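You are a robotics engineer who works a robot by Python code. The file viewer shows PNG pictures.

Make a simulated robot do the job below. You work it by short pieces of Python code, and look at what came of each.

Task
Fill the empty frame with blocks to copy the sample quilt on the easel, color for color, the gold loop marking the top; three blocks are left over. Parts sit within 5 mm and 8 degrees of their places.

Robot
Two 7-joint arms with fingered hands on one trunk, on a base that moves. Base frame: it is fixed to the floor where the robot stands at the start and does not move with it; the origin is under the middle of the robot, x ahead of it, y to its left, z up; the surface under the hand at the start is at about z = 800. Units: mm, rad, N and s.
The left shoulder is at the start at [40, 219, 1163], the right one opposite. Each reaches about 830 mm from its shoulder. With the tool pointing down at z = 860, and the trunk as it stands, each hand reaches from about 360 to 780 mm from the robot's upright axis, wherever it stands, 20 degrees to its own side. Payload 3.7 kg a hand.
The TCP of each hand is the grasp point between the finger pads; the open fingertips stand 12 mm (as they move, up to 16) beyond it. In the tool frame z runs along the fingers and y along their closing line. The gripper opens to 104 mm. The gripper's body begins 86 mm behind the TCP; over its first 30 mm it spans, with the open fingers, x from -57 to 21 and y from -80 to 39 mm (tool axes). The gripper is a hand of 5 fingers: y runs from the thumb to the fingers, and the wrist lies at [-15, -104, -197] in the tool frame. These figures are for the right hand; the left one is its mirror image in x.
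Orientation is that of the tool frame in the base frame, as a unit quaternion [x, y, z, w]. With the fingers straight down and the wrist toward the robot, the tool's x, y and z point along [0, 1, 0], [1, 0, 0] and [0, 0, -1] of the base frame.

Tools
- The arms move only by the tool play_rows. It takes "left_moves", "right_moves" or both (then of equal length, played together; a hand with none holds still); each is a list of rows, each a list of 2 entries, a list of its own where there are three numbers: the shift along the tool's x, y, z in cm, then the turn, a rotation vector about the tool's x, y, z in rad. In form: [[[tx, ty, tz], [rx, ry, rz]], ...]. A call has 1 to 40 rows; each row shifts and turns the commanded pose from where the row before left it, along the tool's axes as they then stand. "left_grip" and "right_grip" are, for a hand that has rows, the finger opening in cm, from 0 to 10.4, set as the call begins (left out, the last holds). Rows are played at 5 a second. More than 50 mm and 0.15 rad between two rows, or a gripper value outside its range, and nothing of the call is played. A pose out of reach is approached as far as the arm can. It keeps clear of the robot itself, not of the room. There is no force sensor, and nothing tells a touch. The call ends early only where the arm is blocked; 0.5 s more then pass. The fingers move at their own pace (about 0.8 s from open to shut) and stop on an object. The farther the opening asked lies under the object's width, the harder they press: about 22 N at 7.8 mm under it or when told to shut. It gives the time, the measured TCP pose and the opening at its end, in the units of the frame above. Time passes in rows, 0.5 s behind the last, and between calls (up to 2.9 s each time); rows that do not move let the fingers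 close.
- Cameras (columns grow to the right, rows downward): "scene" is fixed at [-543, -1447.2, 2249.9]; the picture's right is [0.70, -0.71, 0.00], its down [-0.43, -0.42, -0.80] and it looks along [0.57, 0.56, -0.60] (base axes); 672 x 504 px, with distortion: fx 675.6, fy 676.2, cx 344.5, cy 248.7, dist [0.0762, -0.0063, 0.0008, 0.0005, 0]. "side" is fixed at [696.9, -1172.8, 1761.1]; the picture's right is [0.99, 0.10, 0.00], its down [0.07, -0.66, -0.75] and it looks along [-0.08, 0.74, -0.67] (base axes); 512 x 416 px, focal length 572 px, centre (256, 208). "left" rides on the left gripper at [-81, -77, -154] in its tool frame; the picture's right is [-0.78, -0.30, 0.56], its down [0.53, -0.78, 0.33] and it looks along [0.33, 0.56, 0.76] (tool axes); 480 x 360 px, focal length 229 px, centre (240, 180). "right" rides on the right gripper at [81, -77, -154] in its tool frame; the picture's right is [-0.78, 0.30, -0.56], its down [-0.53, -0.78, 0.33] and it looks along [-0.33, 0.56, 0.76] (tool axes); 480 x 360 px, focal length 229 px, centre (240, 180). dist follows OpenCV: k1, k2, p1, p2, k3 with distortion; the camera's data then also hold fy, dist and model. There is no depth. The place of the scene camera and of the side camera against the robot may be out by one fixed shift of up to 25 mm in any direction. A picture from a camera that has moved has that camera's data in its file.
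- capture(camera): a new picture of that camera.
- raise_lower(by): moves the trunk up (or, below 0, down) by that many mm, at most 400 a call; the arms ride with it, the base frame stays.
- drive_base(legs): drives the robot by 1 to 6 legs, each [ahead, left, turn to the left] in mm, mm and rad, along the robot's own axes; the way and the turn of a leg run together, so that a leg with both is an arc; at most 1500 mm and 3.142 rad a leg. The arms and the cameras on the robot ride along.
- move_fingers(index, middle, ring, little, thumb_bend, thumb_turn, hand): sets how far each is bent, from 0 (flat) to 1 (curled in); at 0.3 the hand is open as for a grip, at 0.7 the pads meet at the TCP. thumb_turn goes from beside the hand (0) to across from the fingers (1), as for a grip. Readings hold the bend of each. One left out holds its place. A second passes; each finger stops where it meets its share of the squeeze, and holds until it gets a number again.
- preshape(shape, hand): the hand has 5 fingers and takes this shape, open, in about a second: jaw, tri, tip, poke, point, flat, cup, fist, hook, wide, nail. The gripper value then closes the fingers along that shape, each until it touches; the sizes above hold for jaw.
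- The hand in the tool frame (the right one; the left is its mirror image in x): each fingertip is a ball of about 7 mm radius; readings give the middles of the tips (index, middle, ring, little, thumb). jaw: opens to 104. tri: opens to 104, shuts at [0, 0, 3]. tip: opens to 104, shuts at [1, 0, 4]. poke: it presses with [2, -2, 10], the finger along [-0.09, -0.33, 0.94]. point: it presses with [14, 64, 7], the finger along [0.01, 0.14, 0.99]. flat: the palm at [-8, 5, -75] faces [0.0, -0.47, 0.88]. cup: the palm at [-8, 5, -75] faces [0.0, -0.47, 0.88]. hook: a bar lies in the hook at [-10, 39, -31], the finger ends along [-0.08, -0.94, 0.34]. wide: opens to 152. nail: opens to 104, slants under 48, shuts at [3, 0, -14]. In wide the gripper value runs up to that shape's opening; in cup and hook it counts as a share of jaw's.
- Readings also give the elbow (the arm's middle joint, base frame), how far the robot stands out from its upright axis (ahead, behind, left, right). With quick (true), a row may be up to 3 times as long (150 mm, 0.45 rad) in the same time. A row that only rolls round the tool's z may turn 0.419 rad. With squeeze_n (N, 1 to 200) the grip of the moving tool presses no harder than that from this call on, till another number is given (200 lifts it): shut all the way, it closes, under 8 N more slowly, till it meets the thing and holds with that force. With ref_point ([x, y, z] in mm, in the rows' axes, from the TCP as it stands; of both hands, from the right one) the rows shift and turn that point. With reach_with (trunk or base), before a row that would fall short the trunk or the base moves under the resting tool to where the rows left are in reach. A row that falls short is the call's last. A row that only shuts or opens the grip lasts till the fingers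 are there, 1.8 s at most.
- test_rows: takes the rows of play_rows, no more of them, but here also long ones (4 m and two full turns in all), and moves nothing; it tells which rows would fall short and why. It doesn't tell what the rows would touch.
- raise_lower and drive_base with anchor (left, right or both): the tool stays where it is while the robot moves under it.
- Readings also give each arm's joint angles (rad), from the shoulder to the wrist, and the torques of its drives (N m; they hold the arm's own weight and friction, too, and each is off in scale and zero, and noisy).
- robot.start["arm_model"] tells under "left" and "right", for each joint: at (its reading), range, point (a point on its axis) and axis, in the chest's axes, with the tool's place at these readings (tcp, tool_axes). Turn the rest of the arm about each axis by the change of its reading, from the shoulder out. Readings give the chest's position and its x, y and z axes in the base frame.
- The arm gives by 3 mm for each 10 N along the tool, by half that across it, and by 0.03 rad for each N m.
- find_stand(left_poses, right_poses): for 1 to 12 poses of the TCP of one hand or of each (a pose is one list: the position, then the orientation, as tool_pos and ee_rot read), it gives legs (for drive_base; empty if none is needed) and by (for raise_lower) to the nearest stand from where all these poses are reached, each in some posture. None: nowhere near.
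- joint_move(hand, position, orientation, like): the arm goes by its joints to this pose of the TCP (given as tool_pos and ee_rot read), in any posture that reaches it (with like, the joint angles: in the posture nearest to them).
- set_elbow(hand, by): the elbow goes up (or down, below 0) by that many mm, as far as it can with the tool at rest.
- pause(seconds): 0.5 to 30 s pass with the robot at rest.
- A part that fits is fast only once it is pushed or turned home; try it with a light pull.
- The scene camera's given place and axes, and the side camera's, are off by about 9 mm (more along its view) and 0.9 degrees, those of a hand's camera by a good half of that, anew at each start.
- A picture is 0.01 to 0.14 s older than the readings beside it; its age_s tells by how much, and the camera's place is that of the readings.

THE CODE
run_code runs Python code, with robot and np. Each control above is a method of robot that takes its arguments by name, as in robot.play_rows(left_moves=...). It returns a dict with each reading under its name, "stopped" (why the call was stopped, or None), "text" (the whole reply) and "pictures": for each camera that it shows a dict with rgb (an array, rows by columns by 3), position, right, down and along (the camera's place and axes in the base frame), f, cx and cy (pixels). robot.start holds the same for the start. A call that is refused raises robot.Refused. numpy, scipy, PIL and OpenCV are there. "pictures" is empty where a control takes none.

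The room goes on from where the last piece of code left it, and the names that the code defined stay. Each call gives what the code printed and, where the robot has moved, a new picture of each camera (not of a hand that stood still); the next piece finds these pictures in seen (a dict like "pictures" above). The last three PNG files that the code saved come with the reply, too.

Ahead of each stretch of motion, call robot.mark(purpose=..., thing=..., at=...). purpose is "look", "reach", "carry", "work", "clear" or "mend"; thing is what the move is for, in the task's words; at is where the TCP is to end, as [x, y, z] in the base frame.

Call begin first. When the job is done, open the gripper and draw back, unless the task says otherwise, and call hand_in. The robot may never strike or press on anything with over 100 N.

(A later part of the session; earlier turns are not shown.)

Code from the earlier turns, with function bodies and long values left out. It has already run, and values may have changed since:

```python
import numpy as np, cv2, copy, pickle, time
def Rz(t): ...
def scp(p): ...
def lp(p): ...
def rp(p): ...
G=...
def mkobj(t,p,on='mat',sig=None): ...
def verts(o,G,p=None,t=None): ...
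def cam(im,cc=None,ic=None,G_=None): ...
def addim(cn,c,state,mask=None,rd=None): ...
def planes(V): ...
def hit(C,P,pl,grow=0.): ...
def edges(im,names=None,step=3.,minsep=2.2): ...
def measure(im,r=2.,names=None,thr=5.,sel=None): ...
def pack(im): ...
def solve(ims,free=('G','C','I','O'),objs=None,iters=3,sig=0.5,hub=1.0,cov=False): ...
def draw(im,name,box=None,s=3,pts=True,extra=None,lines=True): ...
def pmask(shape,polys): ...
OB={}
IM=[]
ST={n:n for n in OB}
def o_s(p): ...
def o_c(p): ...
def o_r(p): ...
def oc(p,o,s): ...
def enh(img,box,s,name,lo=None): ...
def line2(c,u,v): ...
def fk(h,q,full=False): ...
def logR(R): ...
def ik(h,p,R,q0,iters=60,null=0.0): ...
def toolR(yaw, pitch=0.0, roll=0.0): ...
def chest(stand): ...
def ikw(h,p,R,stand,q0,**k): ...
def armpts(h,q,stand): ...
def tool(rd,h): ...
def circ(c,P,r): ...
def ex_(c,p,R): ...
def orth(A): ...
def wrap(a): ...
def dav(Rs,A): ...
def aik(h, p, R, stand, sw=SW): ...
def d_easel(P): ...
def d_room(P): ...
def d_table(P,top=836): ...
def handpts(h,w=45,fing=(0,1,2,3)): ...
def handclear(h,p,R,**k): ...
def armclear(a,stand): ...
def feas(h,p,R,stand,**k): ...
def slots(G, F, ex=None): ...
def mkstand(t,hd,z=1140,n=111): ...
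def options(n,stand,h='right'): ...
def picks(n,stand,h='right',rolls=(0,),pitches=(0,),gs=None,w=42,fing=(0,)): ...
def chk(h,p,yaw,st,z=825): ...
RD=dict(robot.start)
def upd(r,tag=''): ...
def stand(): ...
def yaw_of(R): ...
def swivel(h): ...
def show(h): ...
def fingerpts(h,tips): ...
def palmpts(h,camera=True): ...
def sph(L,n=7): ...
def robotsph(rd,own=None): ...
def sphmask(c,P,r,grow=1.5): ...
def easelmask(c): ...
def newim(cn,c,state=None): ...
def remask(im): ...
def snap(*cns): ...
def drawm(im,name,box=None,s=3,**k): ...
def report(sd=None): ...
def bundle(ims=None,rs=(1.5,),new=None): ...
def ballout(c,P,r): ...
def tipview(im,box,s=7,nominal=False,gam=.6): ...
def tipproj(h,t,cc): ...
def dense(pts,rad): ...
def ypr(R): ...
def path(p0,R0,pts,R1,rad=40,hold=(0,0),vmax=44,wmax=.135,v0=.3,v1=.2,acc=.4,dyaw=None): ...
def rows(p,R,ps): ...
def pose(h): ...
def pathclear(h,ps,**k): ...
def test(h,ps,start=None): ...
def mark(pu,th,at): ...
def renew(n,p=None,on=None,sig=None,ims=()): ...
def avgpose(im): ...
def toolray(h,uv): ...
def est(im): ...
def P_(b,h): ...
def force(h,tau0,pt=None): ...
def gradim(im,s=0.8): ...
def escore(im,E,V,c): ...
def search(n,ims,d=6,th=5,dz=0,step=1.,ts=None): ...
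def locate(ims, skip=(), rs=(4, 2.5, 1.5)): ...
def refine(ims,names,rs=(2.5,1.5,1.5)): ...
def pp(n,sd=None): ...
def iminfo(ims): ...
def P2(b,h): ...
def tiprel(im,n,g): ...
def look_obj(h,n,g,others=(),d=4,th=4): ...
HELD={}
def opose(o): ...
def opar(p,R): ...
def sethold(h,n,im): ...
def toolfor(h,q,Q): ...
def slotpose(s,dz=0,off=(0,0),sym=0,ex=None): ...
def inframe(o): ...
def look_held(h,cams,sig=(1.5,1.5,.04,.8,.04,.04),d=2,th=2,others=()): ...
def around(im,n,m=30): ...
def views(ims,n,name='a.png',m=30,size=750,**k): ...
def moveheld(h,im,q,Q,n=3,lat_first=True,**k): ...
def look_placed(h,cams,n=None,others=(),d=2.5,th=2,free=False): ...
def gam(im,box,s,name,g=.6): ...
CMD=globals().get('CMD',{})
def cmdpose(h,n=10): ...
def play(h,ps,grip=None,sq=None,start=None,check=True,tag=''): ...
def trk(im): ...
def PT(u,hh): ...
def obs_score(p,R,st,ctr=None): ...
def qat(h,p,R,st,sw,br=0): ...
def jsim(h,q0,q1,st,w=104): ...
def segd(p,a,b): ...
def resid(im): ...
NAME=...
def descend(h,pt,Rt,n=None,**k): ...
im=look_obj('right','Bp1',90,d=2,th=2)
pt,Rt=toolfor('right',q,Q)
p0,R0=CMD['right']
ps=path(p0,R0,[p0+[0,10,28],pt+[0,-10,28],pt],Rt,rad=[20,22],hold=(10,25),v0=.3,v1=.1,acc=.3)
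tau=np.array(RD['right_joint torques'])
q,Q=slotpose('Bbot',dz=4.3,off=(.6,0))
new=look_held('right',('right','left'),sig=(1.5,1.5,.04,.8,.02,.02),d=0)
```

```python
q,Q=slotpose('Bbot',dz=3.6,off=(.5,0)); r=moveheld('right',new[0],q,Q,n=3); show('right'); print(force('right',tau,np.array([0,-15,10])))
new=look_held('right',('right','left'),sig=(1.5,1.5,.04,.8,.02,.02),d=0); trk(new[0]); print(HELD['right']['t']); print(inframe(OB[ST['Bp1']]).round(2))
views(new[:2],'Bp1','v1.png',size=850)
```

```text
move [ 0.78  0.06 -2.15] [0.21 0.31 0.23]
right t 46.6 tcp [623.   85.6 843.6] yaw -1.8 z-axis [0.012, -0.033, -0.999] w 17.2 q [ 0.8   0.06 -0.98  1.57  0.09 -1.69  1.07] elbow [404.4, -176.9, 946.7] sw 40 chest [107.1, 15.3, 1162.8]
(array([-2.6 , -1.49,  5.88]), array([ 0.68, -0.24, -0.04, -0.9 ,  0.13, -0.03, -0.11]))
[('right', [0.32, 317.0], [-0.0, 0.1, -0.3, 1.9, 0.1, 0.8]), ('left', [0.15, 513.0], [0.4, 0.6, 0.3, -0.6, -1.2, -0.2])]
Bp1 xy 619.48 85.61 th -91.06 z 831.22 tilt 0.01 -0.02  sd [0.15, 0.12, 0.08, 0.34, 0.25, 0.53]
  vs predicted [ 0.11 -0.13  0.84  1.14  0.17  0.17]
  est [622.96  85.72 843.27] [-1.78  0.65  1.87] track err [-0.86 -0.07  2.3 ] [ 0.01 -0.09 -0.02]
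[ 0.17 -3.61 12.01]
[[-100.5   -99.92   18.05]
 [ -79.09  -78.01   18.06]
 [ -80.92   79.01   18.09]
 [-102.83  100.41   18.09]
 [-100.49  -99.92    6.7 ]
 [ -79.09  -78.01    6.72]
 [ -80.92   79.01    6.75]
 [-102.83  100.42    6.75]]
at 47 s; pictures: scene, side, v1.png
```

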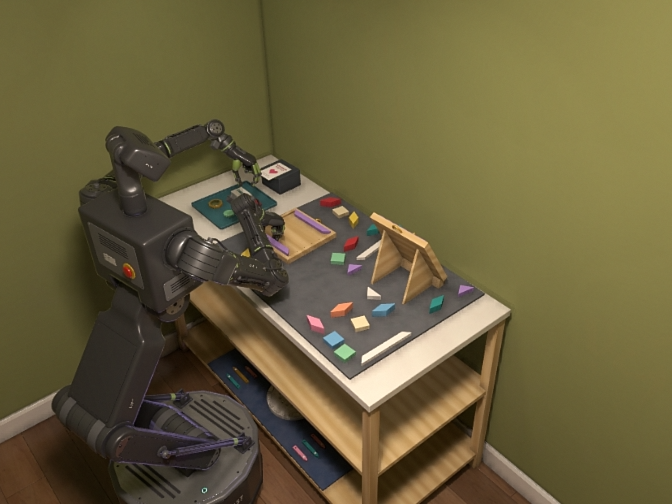

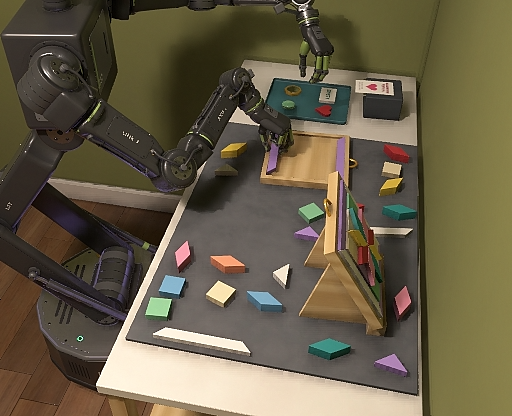

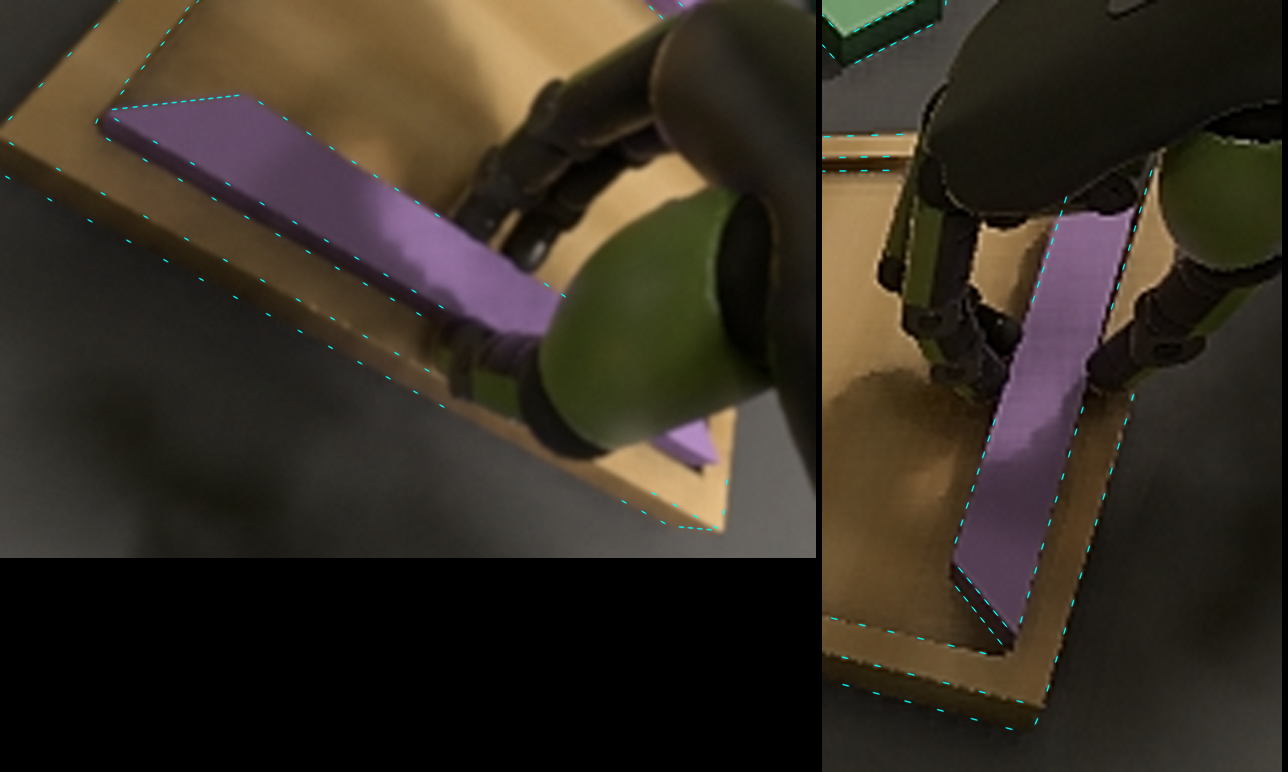

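```python
HELD['right']['t']=HELD['right']['t']+[0,0,.4]
def TP(h,s,dz,off,sym=0): return toolfor(h,*slotpose(s,dz=dz,off=off,sym=sym))
ps=[TP('right','Bbot',8,(.5,0)),TP('right','Bbot',8.5,(3,0)),TP('right','Bbot',6.5,(3,0)),TP('right','Bbot',4,(3,0)),TP('right','Bbot',3.3,(2.8,0)),TP('right','Bbot',3.3,(1.2,0)),TP('right','Bbot',3.3,(0,0)),TP('right','Bbot',3.3,(-.5,0))]
play('right',ps); show('right'); print(force('right',tau,np.array([0,-15,10])))
new=look_held('right',('right','left'),sig=(1.5,1.5,.04,.8,.02,.02),d=0); trk(new[0]); print(HELD['right']['t']); print(inframe(OB[ST['Bp1']]).round(2))
views(new[:2],'Bp1','v1.png',size=850)
```

```text
right t 48.4 tcp [623.5  85.5 843.8] yaw -2.3 z-axis [0.012, -0.027, -1.0] w 15.1 q [ 0.8   0.06 -0.97  1.57  0.09 -1.7   1.07] elbow [402.6, -175.6, 949.4] sw 40 chest [108.4, 15.3, 1162.0]
(array([ 1.63, -0.11,  4.99]), array([ 0.18, -0.27, -0.29, -0.31, -0.04, -0.04, -0.  ]))
[('right', [0.39, 305.0], [-0.7, -0.4, 0.2, 1.4, 2.0, 0.6]), ('left', [0.14, 503.0], [0.4, 0.5, 0.3, -0.5, -1.0, 0.1])]
Bp1 xy 619.65 86.41 th -91.55 z 833.35 tilt -0.11 -0.41  sd [0.18, 0.19, 0.08, 0.46, 0.39, 0.85]
  vs predicted [ 0.34  1.33 -0.03  1.8  -0.31 -0.47]
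  est [622.8   85.13 843.97] [-2.24  0.57  1.68] track err [-0.05 -0.2   3.73] [0.21 0.06 0.21]
[ 1.46 -3.3  10.55]
[[-101.28  -99.01   20.29]
 [ -79.69  -77.29   20.41]
 [ -80.18   79.74   20.15]
 [-101.91  101.33   19.96]
 [-101.2   -99.03    8.95]
 [ -79.61  -77.31    9.07]
 [ -80.1    79.72    8.81]
 [-101.83  101.32    8.62]]
at 48 s; pictures: scene, side, v1.png
```

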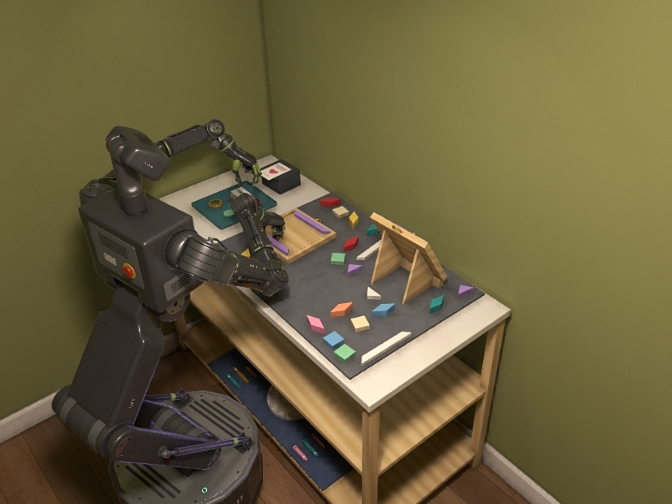

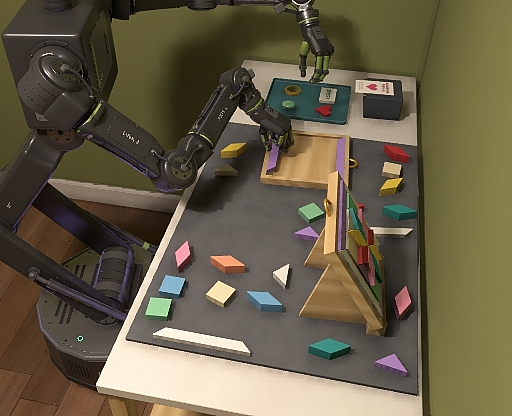

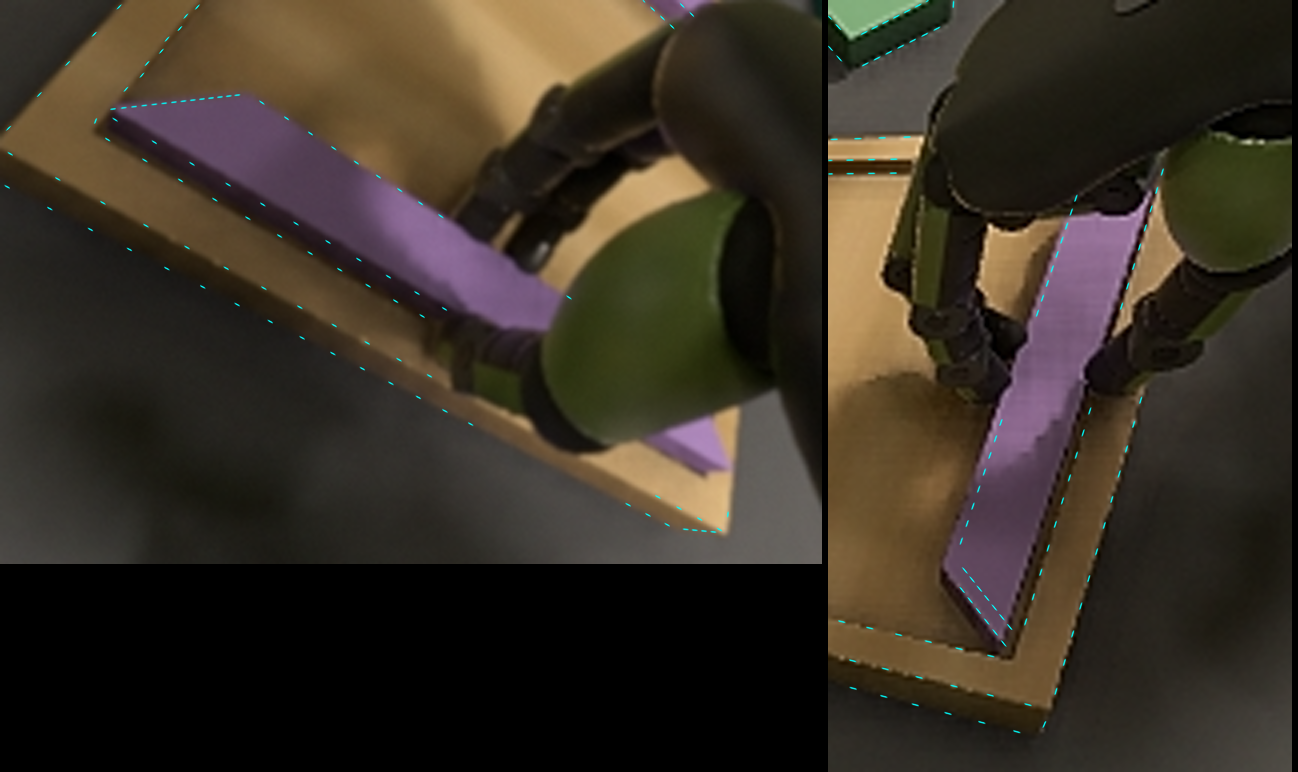

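```python
k=ST['Bp1']; OB[k]['p'][3]-=2.5; OB[k]['p'][0]+=1; OB[k]['p0']=OB[k]['p'].copy(); OB[k]['sig']=np.array([2,2,.04,1.5,.03,.1])
search('Bp1',new,3,1.8); sd=refine(new,['Bp1']); iminfo(new); pp('Bp1',sd); print(inframe(OB[k]).round(2)); sethold('right','Bp1',new[0]); print(HELD['right']['t'],RD['right_fingertips'])
views(new[:2],'Bp1','v1.png',size=850); gam(new[1],(345,85,425,165),14,'v2.png')
```

```text
[('right', [0.29, 316.0], [-0.7, -0.4, 0.2, 1.3, 2.0, 0.7]), ('left', [0.15, 503.0], [0.6, 0.5, 0.2, -0.6, -0.8, -0.1])]
Bp1 xy 621.27 85.97 th -92.67 z 830.36 tilt -1.72 2.18  sd [0.2, 0.13, 0.11, 0.46, 0.33, 0.63]
[[-101.06  -98.79   20.78]
 [ -79.07  -77.51   19.3 ]
 [ -76.56   79.42   14.3 ]
 [ -97.86  101.44   14.41]
 [-101.48  -99.14    9.45]
 [ -79.49  -77.87    7.97]
 [ -76.98   79.06    2.98]
 [ -98.28  101.08    3.08]]
[ 1.19 -1.65 13.6 ] [[8.9, 13.4, 4.8], [-7.9, 13.7, 2.9], [-24.7, -5.1, -62.6], [-36.4, -7.5, -68.4], [0.9, -17.3, 2.3]]
at 48 s; pictures: v1.png, v2.png
```

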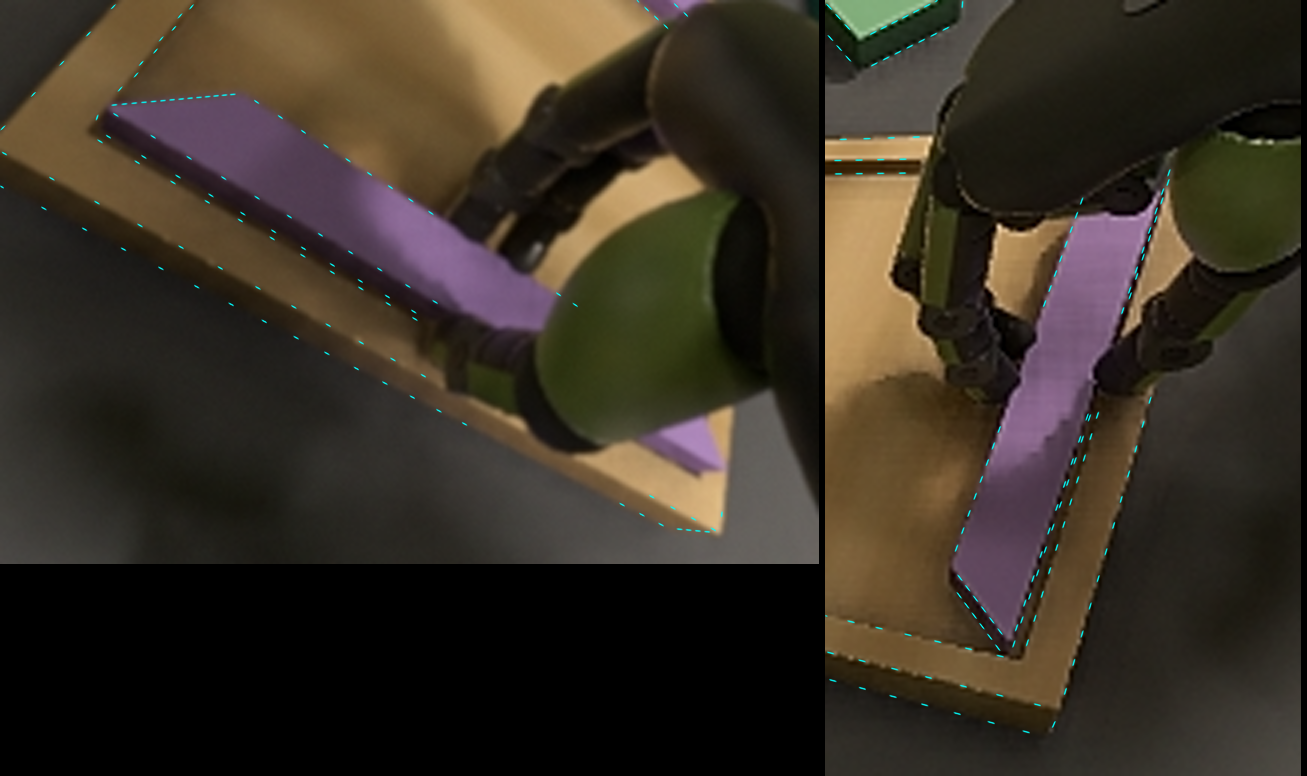

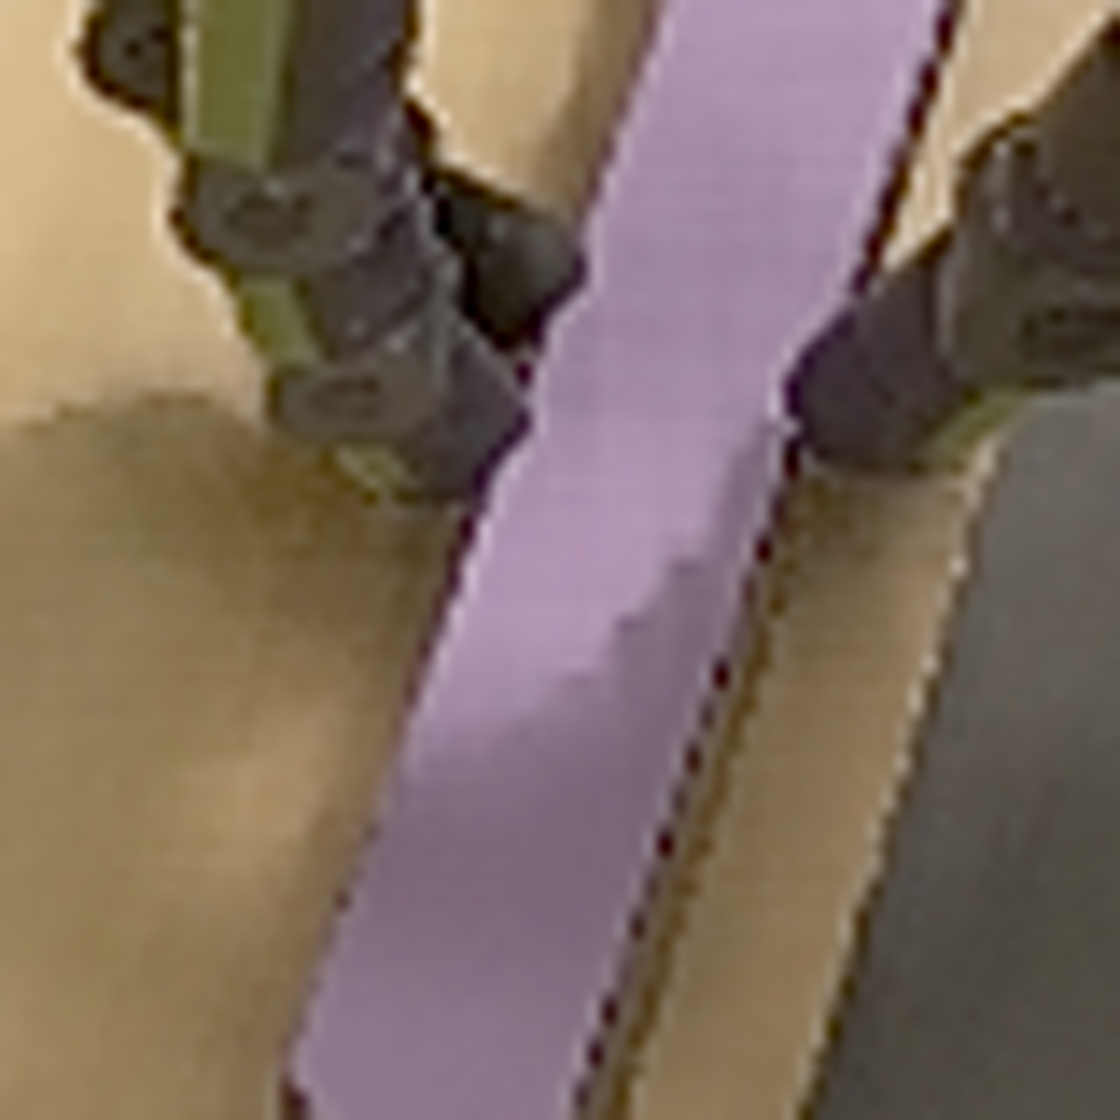

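```python
src=open('lib5.py').read().replace("im['mask']=ndi.binary_dilation(m,iterations=2)","""m=ndi.binary_dilation(m,iterations=2)
    if im['cam']=='right' and im['rd']['right_width']<60: m&=~pmask(m.shape,[[(276,287),(300,276),(323,265),(333,303),(357,339),(372,360),(276,360)]])
    im['mask']=m""")
open('lib5.py','w').write(src); exec(src)
remask(new[0]); new.append(snap('side')[0]); new[2]['state']=dict(new[0]['state'])
sd=refine(new,['Bp1'],rs=(4,3,2,1.5,1.5)); iminfo(new); pp('Bp1',sd); print(inframe(OB[k]).round(2)); sethold('right','Bp1',new[0]); print(HELD['right']['t'])
views(new,'Bp1','v1.png',size=600); drawm(new[0],'v2.png',(250,230,340,315),10,pts=False)
```

```text
[('right', [0.3, 326.0], [-0.7, -0.4, 0.2, 1.3, 2.0, 0.8]), ('left', [0.15, 502.0], [0.6, 0.5, 0.2, -0.7, -0.8, -0.1]), ('side', [0.12, 594.0], [0.0, 0.0, 0.0, 0.0, 0.0, 0.0])]
Bp1 xy 621.38 85.96 th -92.63 z 829.97 tilt -1.46 2.04  sd [0.15, 0.12, 0.08, 0.21, 0.14, 0.6]
[[-100.92  -98.87   19.89]
 [ -78.94  -77.57   18.56]
 [ -76.52   79.39   14.32]
 [ -97.83  101.39   14.48]
 [-101.31  -99.17    8.56]
 [ -79.33  -77.87    7.23]
 [ -76.92   79.09    2.99]
 [ -98.23  101.09    3.15]]
[ 1.2  -1.55 13.98]
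at 48 s; pictures: v1.png, v2.png
```

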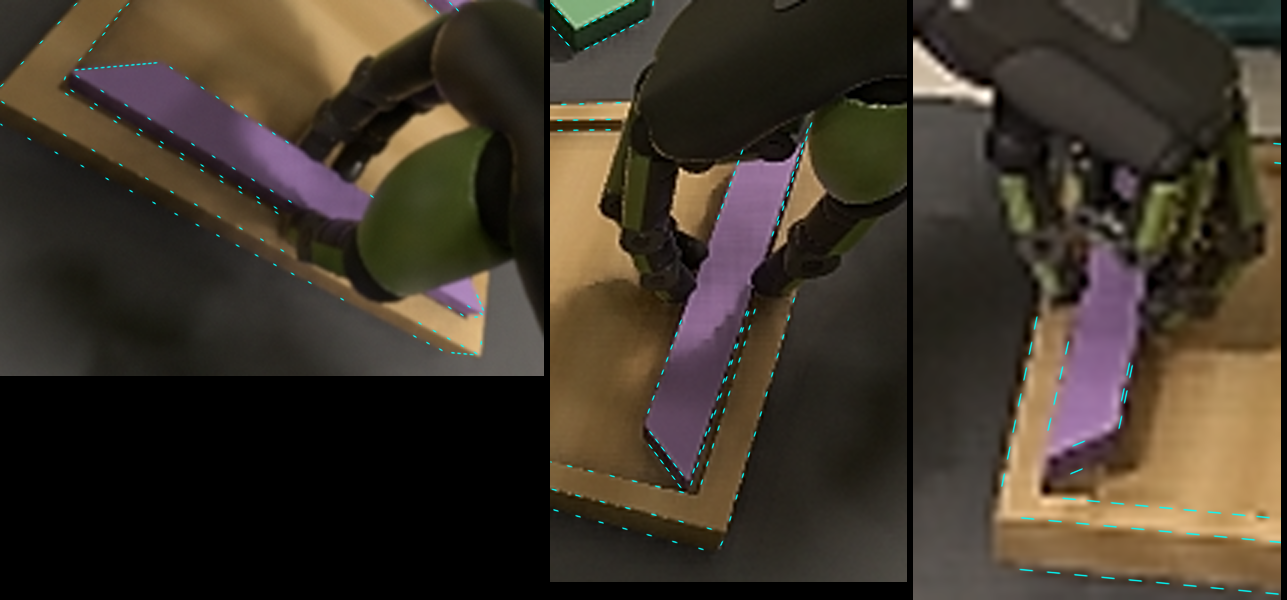

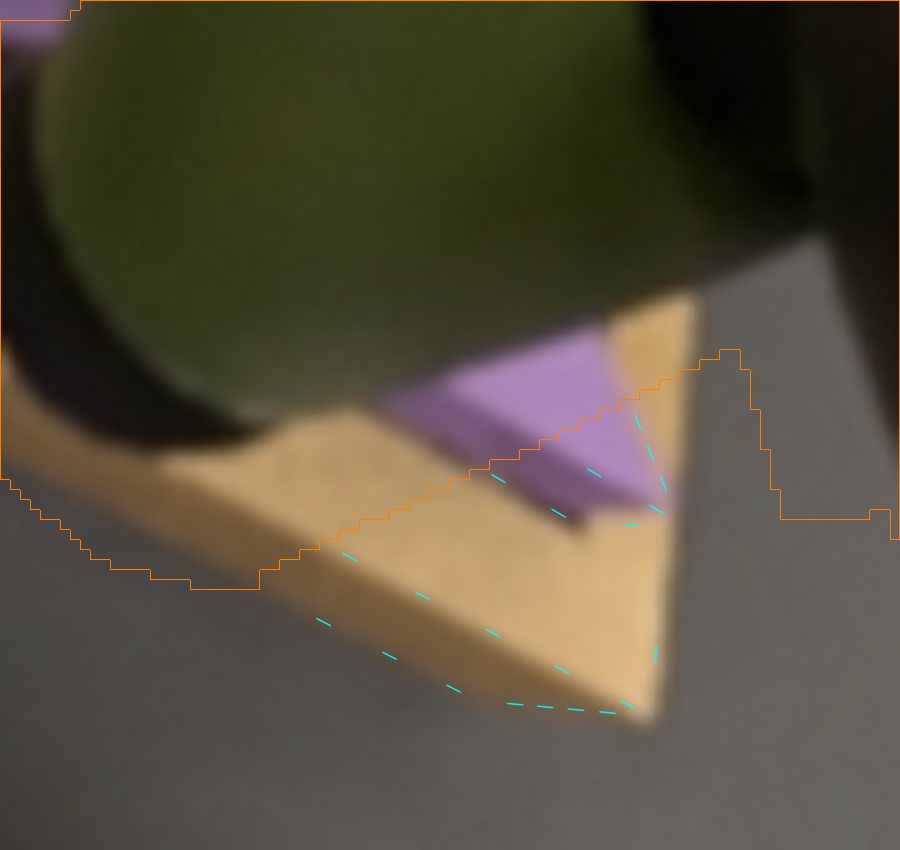

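```python
def Fax():
    F=OB[ST['F']]['p']; return np.r_[F[:2],G['zt']+G['hf']],Rz(F[2]),F[2]
def W_(u,v,hh): Fc,RF,_=Fax(); return Fc+RF@[u,v,hh]
p0,R0=CMD['right']; fa=Fax()[2]
Rp=toolR(fa,np.radians(-12),np.radians(.5)); Rh=toolR(fa,np.radians(-6),np.radians(1)); ft=np.array([0,22.3,3.8])
PF=lambda u,hh,R=Rp:(W_(u,0,hh)-R@ft,R)
ps=[(p0+[0,0,2.5],R0),(p0+[0,0,3.5],R0),(p0+[0,0,5],R0),PF(-66,15,Rh),PF(-65.5,11),PF(-66.5,9.7),PF(-69.5,9.7),PF(-72.5,9.7),PF(-74.5,9.7),PF(-75.2,9.7)]
print([q.round(1).tolist() for q,_ in ps])
mark('work','purple border block',ps[-1][0])
play('right',ps,grip=30); show('right'); print(force('right',tau,ft),RD['right_fingertips'])
OB[ST['Bp1']]['p'][:3]=[*W_(-90.7,1,0)[:2],fa-np.pi/2]
new=look_placed('right',('right','left','side')); trk(new[0]); tiprel(new[0],'Bp1',90)
views(new,'Bp1','v1.png',size=600)
```

```text
[[622.9, 85.3, 842.7], [622.9, 85.3, 843.7], [622.9, 85.3, 845.2], [622.5, 85.3, 845.6], [623.8, 85.2, 843.8], [622.8, 85.2, 842.5], [619.8, 85.3, 842.5], [616.8, 85.4, 842.5], [614.8, 85.4, 842.5], [614.1, 85.5, 842.5]]
right t 50.9 tcp [615.8  84.5 841.5] yaw -1.6 z-axis [-0.204, -0.004, -0.979] w 32.2 q [ 0.87  0.06 -0.93  1.48  0.34 -1.74  1.04] elbow [418.3, -176.0, 964.6] sw 40 chest [107.5, 15.1, 1162.0]
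(array([ 2.8 , -0.06, -0.62]), array([ 0.56, -0.21,  0.05, -0.9 ,  0.11, -0.03, -0.06])) [[8.0, 23.2, 4.1], [-8.6, 23.4, 4.1], [-24.9, -7.7, -55.5], [-37.2, -9.0, -61.8], [0.1, -22.6, 2.5]]
[('right', [0.33, 393.0], [1.4, 0.5, -0.7, 2.7, 0.6, 0.8]), ('left', [0.16, 510.0], [0.3, 0.5, 0.6, -1.7, 0.2, -0.5]), ('side', [0.13, 597.0], [0.0, 0.0, 0.0, 0.0, 0.0, 0.0])]
Bp1 xy 619.89 85.64 th -91.83 z 0.00 tilt 0.00 0.00  sd [0.08, 0.17, 0.08, 0.0, 0.0, 0.0]
   in frame [[-101.4, -99.7, 11.3], [-79.7, -78.1, 11.3], [-79.5, 78.9, 11.3], [-101.1, 100.6, 11.3]]
  est [617.24  85.04 840.8 ] [ -1.45 -11.84   0.41] track err [ 3.15 -0.43 -1.74] [ 0.09 -0.17  0.27]
est [617.24  85.04 840.8 ] [ -1.45 -11.84   0.41] tips (along pinch, left, up) [[19.2, 7.4, 7.5], [19.5, -9.2, 7.6], [-25.3, -0.7, 18.5]]
at 51 s; pictures: scene, right, side, v1.png
```

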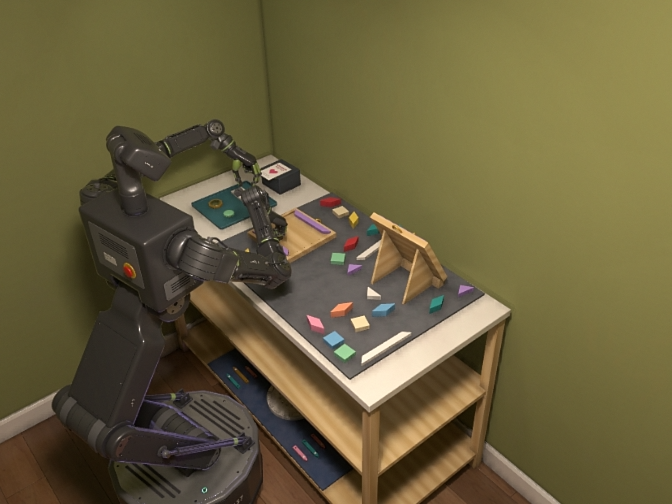

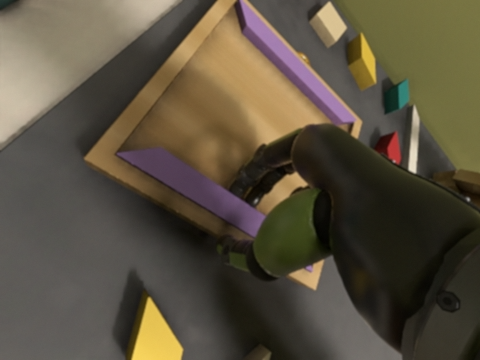

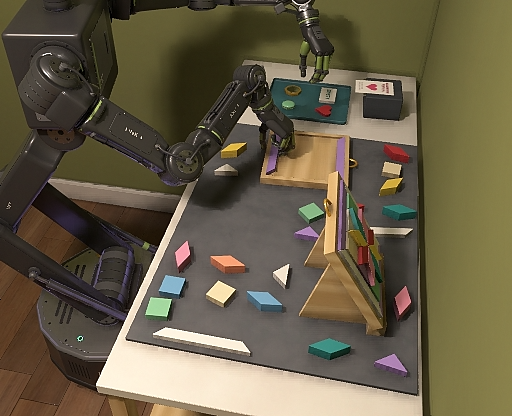

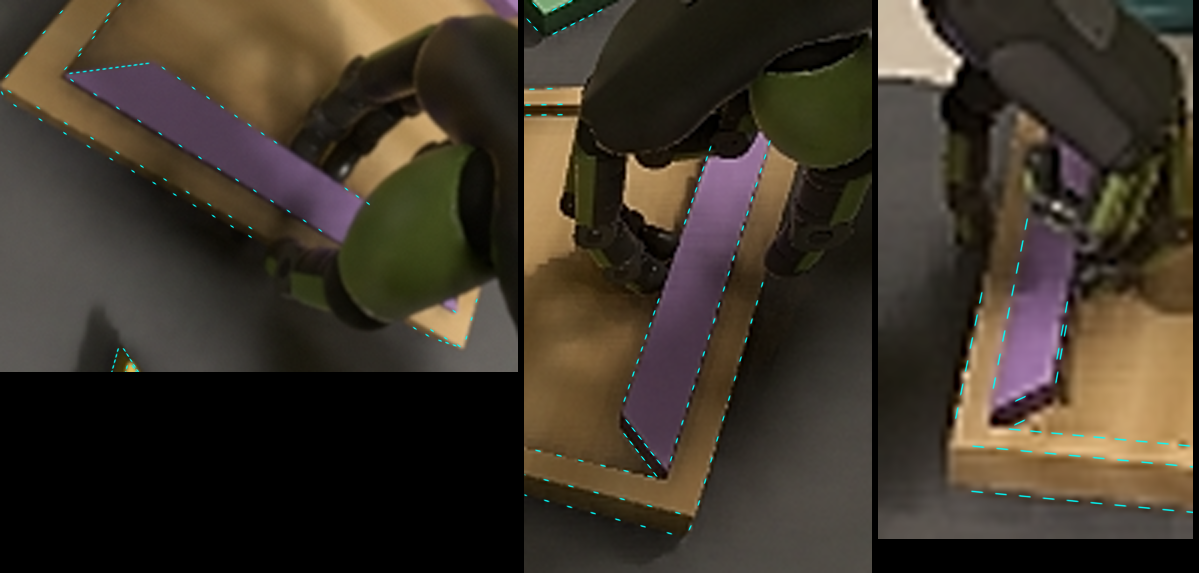

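```python
src=open('lib5.py').read().replace("im['rd']=dict(RD); remask(im)","im['rd']=dict(RD); im['wt']={'right':.12,'left':.3}.get(cn,.3); remask(im)"); open('lib5.py','w').write(src); exec(src)
for i in IM: i['wt']={'right':.12,'left':.3}.get(i['cam'],.3)
def gripR(n,g,pitch=0,roll=0): return toolR(OB[ST[n]]['p'][2]+np.radians(g),np.radians(pitch),np.radians(roll))
def reach(h,n,g,w,hover,pitch=0,roll=0,off=(0,0),back=None,zc=None,via=(),dyaw=None,fing=(0,1),dry=False):
    o=OB[ST[n]]['p']; R=gripR(n,g,pitch,roll); c=np.r_[o[:2],G['zt']]+Rz(o[2]+np.radians(g))@np.r_[off,0]; p0,R0=CMD[h]
    zc=zc or max(G['zt']+75,p0[2]+35 if p0[2]<870 else 0)
    pts=([p0+np.array(back)] if back is not None else [])
    q=pts[-1] if pts else p0
    pts+=([np.r_[q[:2],zc]] if q[2]<zc-5 else [])+[np.array(v,float) for v in via]+[np.r_[c[:2],zc],c+[0,0,hover]]
    ps=path(p0,R0,pts,R,rad=([3] if back is not None else [])+[28]*9,hold=(min(30,max(0,zc-p0[2])),12),v0=.15,v1=.12,acc=.35,dyaw=dyaw)
    cl=pathclear(h,ps,w=w,fing=fing); print('rows',len(ps),'clear',cl)
    if dry: print(test(h,ps)); return ps
    assert cl[0]>3
    mark('reach',NAME[n[:2]],c+[0,0,14]); play(h,ps,grip=w); show(h); print(RD[h+'_fingertips'])
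    new=snap(h); im=new[0]; k0=ST[n]; renew(n,ims=new); locate(new,skip=(n,)); search(n,new,2,2); sd=refine(new,[n]); iminfo(new); pp(n,sd); print('  moved',((OB[ST[n]]['p']-OB[k0]['p'])[:3]*[1,1,57.3]).round(2)); trk(im); return im
im=reach('right','Bw1',90,30,34,pitch=-4,roll=.5,back=[2.5,0,4])
views([im],'Bw1','v1.png',size=1200)
```

```text
rows 19 clear (np.float64(109.9), 8)
right t 55.9 tcp [ 529.7 -532.   844.5] yaw 83.7 z-axis [0.004, -0.072, -0.997] w 30.9 q [ 0.57  1.3  -0.57  0.9   1.93 -1.61 -1.88] elbow [268.3, -491.3, 1093.0] sw 84 chest [107.1, 13.0, 1162.2]
[[9.9, 22.1, 4.1], [-9.3, 21.6, 4.2], [-24.9, -7.7, -55.5], [-37.2, -9.0, -61.8], [0.1, -22.6, 2.5]]
[('right', [0.32, 551.0], [0.2, 0.1, 0.3, -0.3, 0.8, -0.6])]
Bw1 xy 528.57 -532.52 th -5.89 z -0.00 tilt 0.00 0.00  sd [0.41, 0.29, 0.24, 0.0, 0.0, 0.0]
  moved [-0.24  0.09  0.13]
  est [ 529.89 -531.93  844.75] [83.8  -4.06  0.54] track err [1.08 0.68 1.39] [-0.06 -0.03 -0.18]
at 56 s; pictures: scene, right, side, v1.png
```

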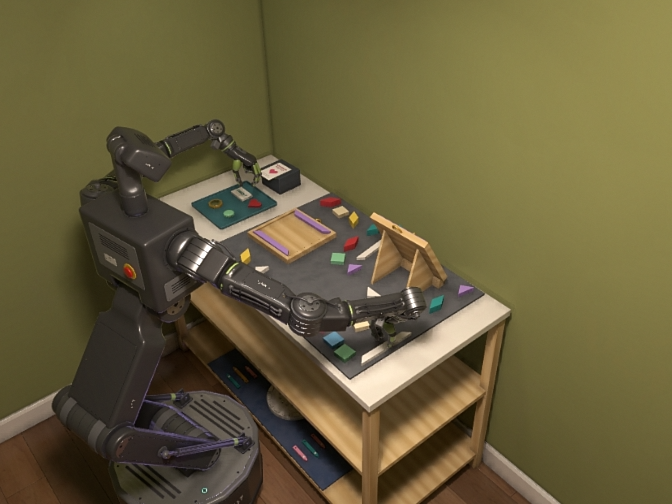

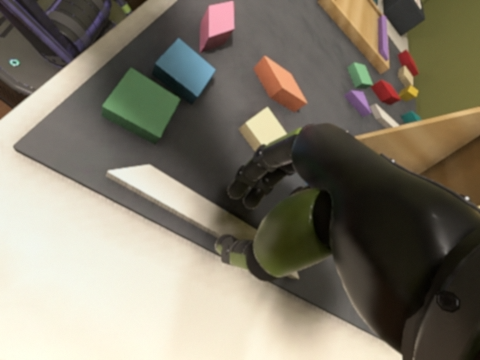

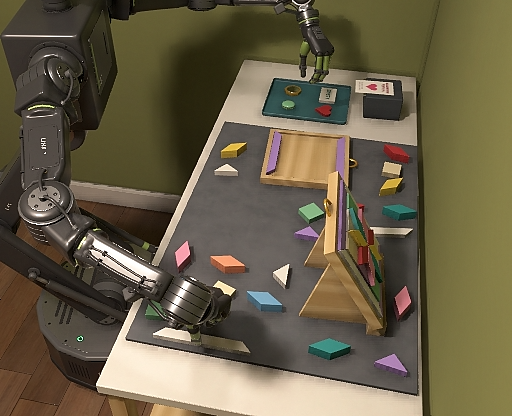

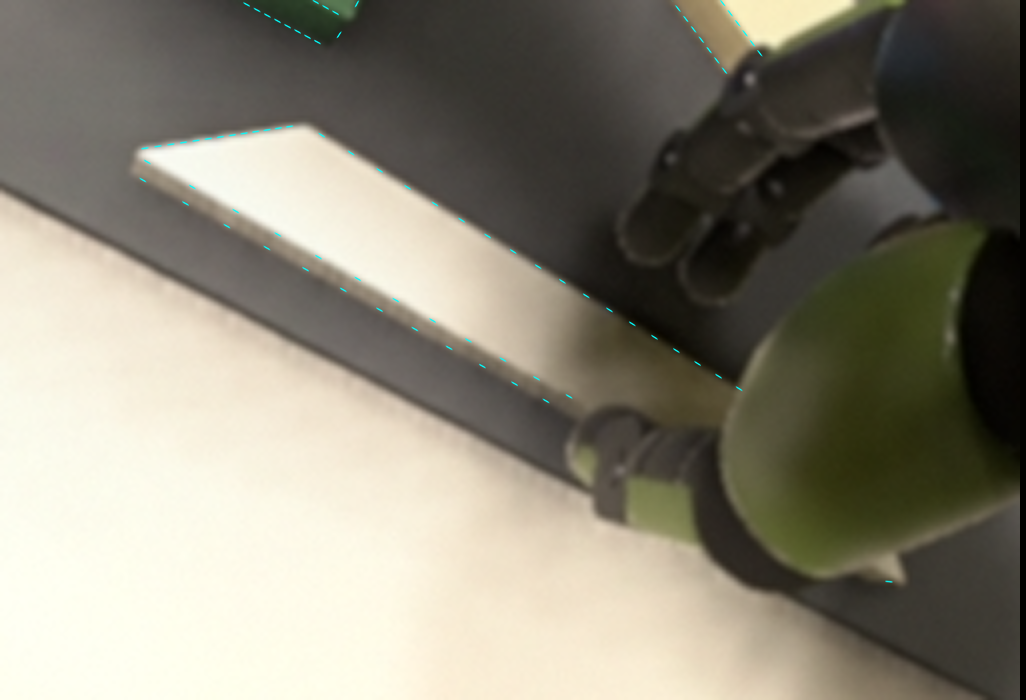

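```python
def grasp(h,n,g,z,pitch=0,roll=0,off=(0,0),sq=8,tol=1.3,others=()):
    o=OB[ST[n]]['p']; R=gripR(n,g,pitch,roll); c=np.r_[o[:2],G['zt']+z]+Rz(o[2]+np.radians(g))@np.r_[off,0]
    tau=np.array(RD[h+'_joint torques']); descend(h,c,R)
    im=look_obj(h,n,g,d=1,th=1); trk(im); e=est(im)[0]-c; print('  force',force(h,tau)[0])
    el=e@Rz(o[2]+np.radians(g))
    if abs(e[2])>tol or abs(el[1])>2.5:
        p0,R0=CMD[h]; q=p0-e*.8; play(h,[(q,R0),(q,R0)]); im=look_obj(h,n,g,d=1,th=1); trk(im)
    play(h,[CMD[h]],grip=0,sq=sq); show(h); print(RD[h+'_fingertips'])
    im=look_obj(h,n,g,others,d=4,th=3 if n[0]=='B' else 8); sethold(h,n,im); print('  in hand',HELD[h]['t']); return im
im=grasp('right','Bw1',90,14.0,pitch=-4,roll=.5)
views([im],'Bw1','v1.png',size=1200)
```

```text
[('right', [0.36, 550.0], [0.3, 0.2, 0.1, -0.5, 0.5, -0.4])]
Bw1 xy 528.69 -532.68 th -5.98 z -0.00 tilt 0.00 0.00  sd [0.37, 0.27, 0.21, 0.0, 0.0, 0.0]
est [ 528.1  -530.58  823.54] [84.31 -4.01  0.43] tips (along pinch, left, up) [[23.7, 10.8, 8.5], [23.3, -8.4, 8.5], [-20.7, 0.8, 13.3]]
  est [ 528.1  -530.58  823.54] [84.31 -4.01  0.43] track err [-0.47  1.94  0.18] [-0.01  0.07  0.2 ]
  force [-0.03 -0.07 -0.11]
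right t 58.2 tcp [ 527.8 -531.2  823.7] yaw 84.1 z-axis [0.002, -0.072, -0.997] w 18.8 q [ 0.56  1.26 -0.57  0.86  1.92 -1.59 -1.93] elbow [273.7, -486.7, 1082.2] sw 84 chest [107.2, 12.9, 1162.2]
[[10.2, 14.6, 4.4], [-8.6, 14.9, 4.3], [-25.3, -7.5, -57.0], [-36.8, -8.6, -63.5], [-0.4, -16.4, 3.6]]
[('right', [0.35, 549.0], [0.3, 0.2, 0.1, -0.5, 0.5, -0.3])]
Bw1 xy 528.67 -533.15 th -5.96 z -0.00 tilt 0.00 0.00  sd [0.37, 0.29, 0.23, 0.0, 0.0, 0.0]
est [ 528.11 -530.98  823.82] [84.28 -4.04  0.44] tips (along pinch, left, up) [[16.3, 11.0, 9.0], [16.7, -7.8, 9.2], [-14.5, 0.3, 12.0]]
  in hand [-0.67 -1.08 14.58]
at 58 s; pictures: scene, right, side, v1.png
```

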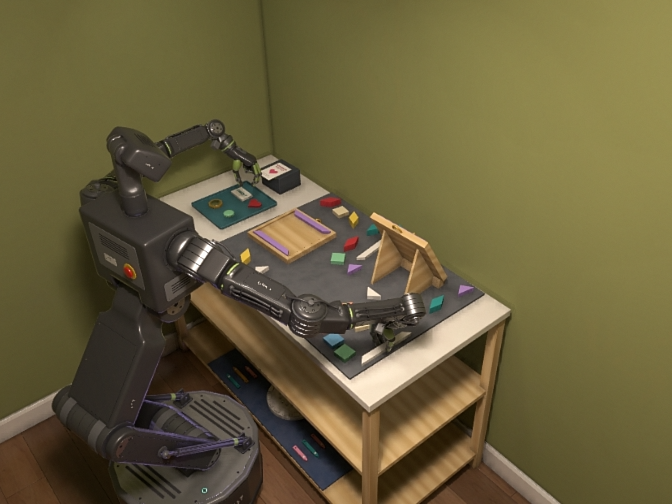

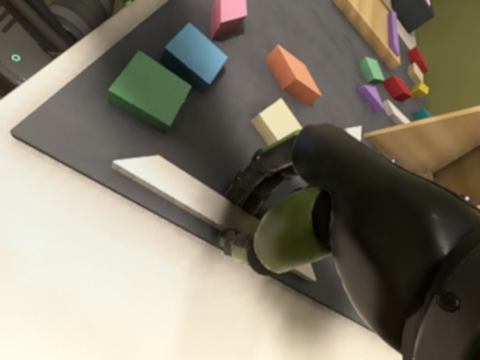

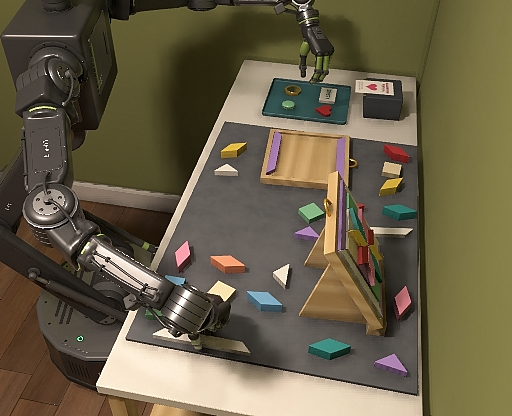

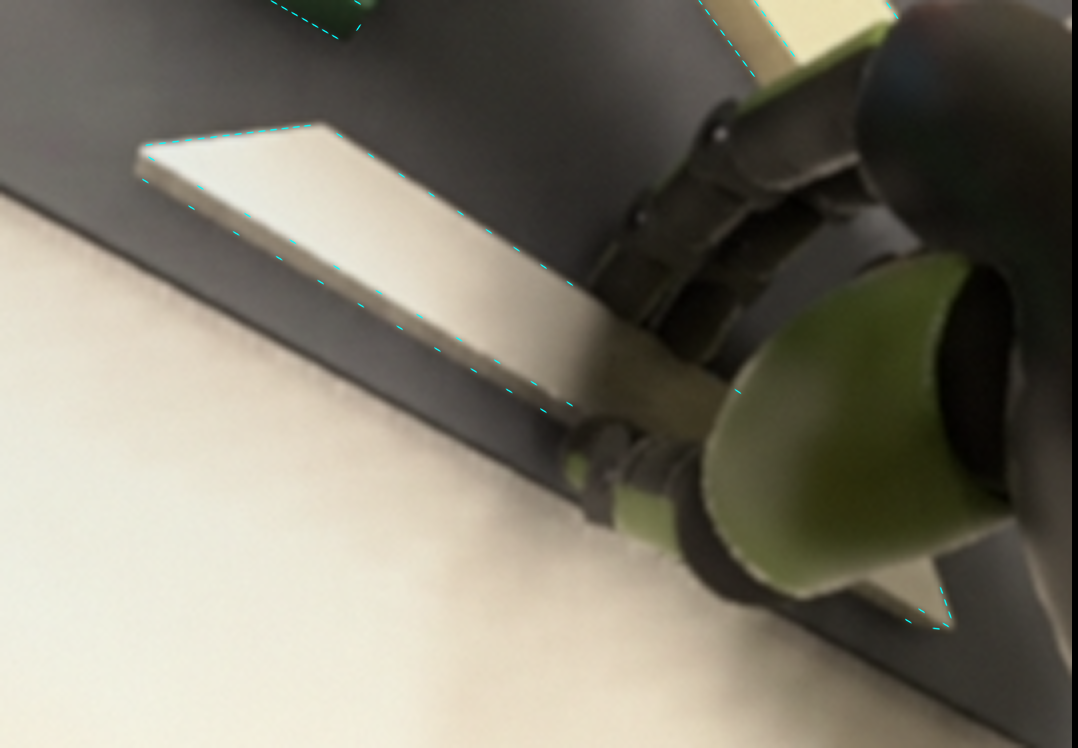

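```python
def carry(h,s,dz,off=(0,0),sym=0,via=(),zc=None,dyaw=None,cams=None,w=30,fing=(0,1),dry=False,**k):
    n=HELD[h]['n']; pt,Rt=TP(h,s,dz,off,sym); p0,R0=CMD[h]; zc=zc or max(pt[2]+18,G['zt']+66)
    pts=[np.r_[p0[:2],zc]]+[np.r_[v[:2],v[2] if len(v)>2 else zc] for v in via]+[np.r_[pt[:2],zc],pt]
    ps=path(p0,R0,pts,Rt,rad=[20]+[70]*len(via)+[16],hold=(28,16),v0=.15,v1=.1,acc=.3,dyaw=dyaw)
    V=verts(OB[ST[n]],G); q,Q=opose(OB[ST[n]]); V=(V-q)@Q@HELD[h]['R'].T+HELD[h]['t']
    cl=pathclear(h,ps,w=w,fing=fing); co=min(d_room(p+V@R.T).min() for p,R in ps); print('rows',len(ps),'clear',cl,round(co),'to',pt,np.degrees(ypr(Rt)))
    if dry: print(test(h,ps)); return ps
    assert cl[0]>3 and co>3
    mark('carry',NAME[n[:2]],TP(h,s,4,(0,0),sym)[0]); play(h,ps); show(h); print(RD[h+'_fingertips'])
    return held(h,cams,d=2,**k)
def held(h,cams=None,d=1.5,sig=(1.5,1.5,.04,.8,.02,.02),**k):
    n=HELD[h]['n']; new=look_held(h,cams or ('right','left','side'),sig=sig,d=d,th=1.2 if n[0]=='B' else 4,**k); trk(new[0]); print('  in hand',HELD[h]['t']); V=inframe(OB[ST[n]]); print('  bottom',V[len(V)//2:].round(1).tolist())
    views(new,n,'v1.png',size=580); return new
new=carry('right','Bright',16,off=(0,-1.2),via=[(575,-130)])
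```

```text
rows 18 clear (np.float64(100.7), 13) 66 to [706.78  -6.97 854.94] [88.52 -4.04  0.44]
right t 62.9 tcp [707.1  -7.1 855.8] yaw 88.5 z-axis [0.003, -0.072, -0.997] w 0.0 q [ 1.12  0.29 -0.9   0.92  1.38 -1.36 -1.  ] elbow [458.7, -240.6, 1040.2] sw 52 chest [109.7, 15.8, 1163.4]
[[8.3, 2.6, 4.2], [-8.6, 1.7, 3.0], [-24.9, -4.1, -65.8], [-37.1, -5.3, -70.1], [1.0, -4.5, 2.0]]
[('right', [0.45, 296.0], [-0.1, 1.3, 0.0, 0.1, 0.8, -0.3]), ('left', [0.19, 476.0], [-0.8, -0.5, 0.4, -1.3, -0.5, -0.6]), ('side', [0.14, 482.0], [0.0, 0.0, 0.0, 0.0, 0.0, 0.0])]
Bw1 xy 707.29 -9.99 th -0.56 z 840.55 tilt 0.37 0.22  sd [0.53, 0.45, 0.43, 0.43, 1.01, 0.38]
  vs predicted [-0.33 -1.94  1.24 -0.84  0.55 -0.01]
  est [706.98  -5.79 855.84] [88.45 -4.24  0.22] track err [0.2  1.18 0.89] [-0.19  0.23 -0.06]
  in hand [-0.36 -3.05 15.56]
  bottom [[100.2, -101.3, 15.6], [78.1, -80.1, 15.8], [-78.9, -83.3, 16.4], [-100.1, -105.4, 16.4]]
at 63 s; pictures: scene, right, side, v1.png
```

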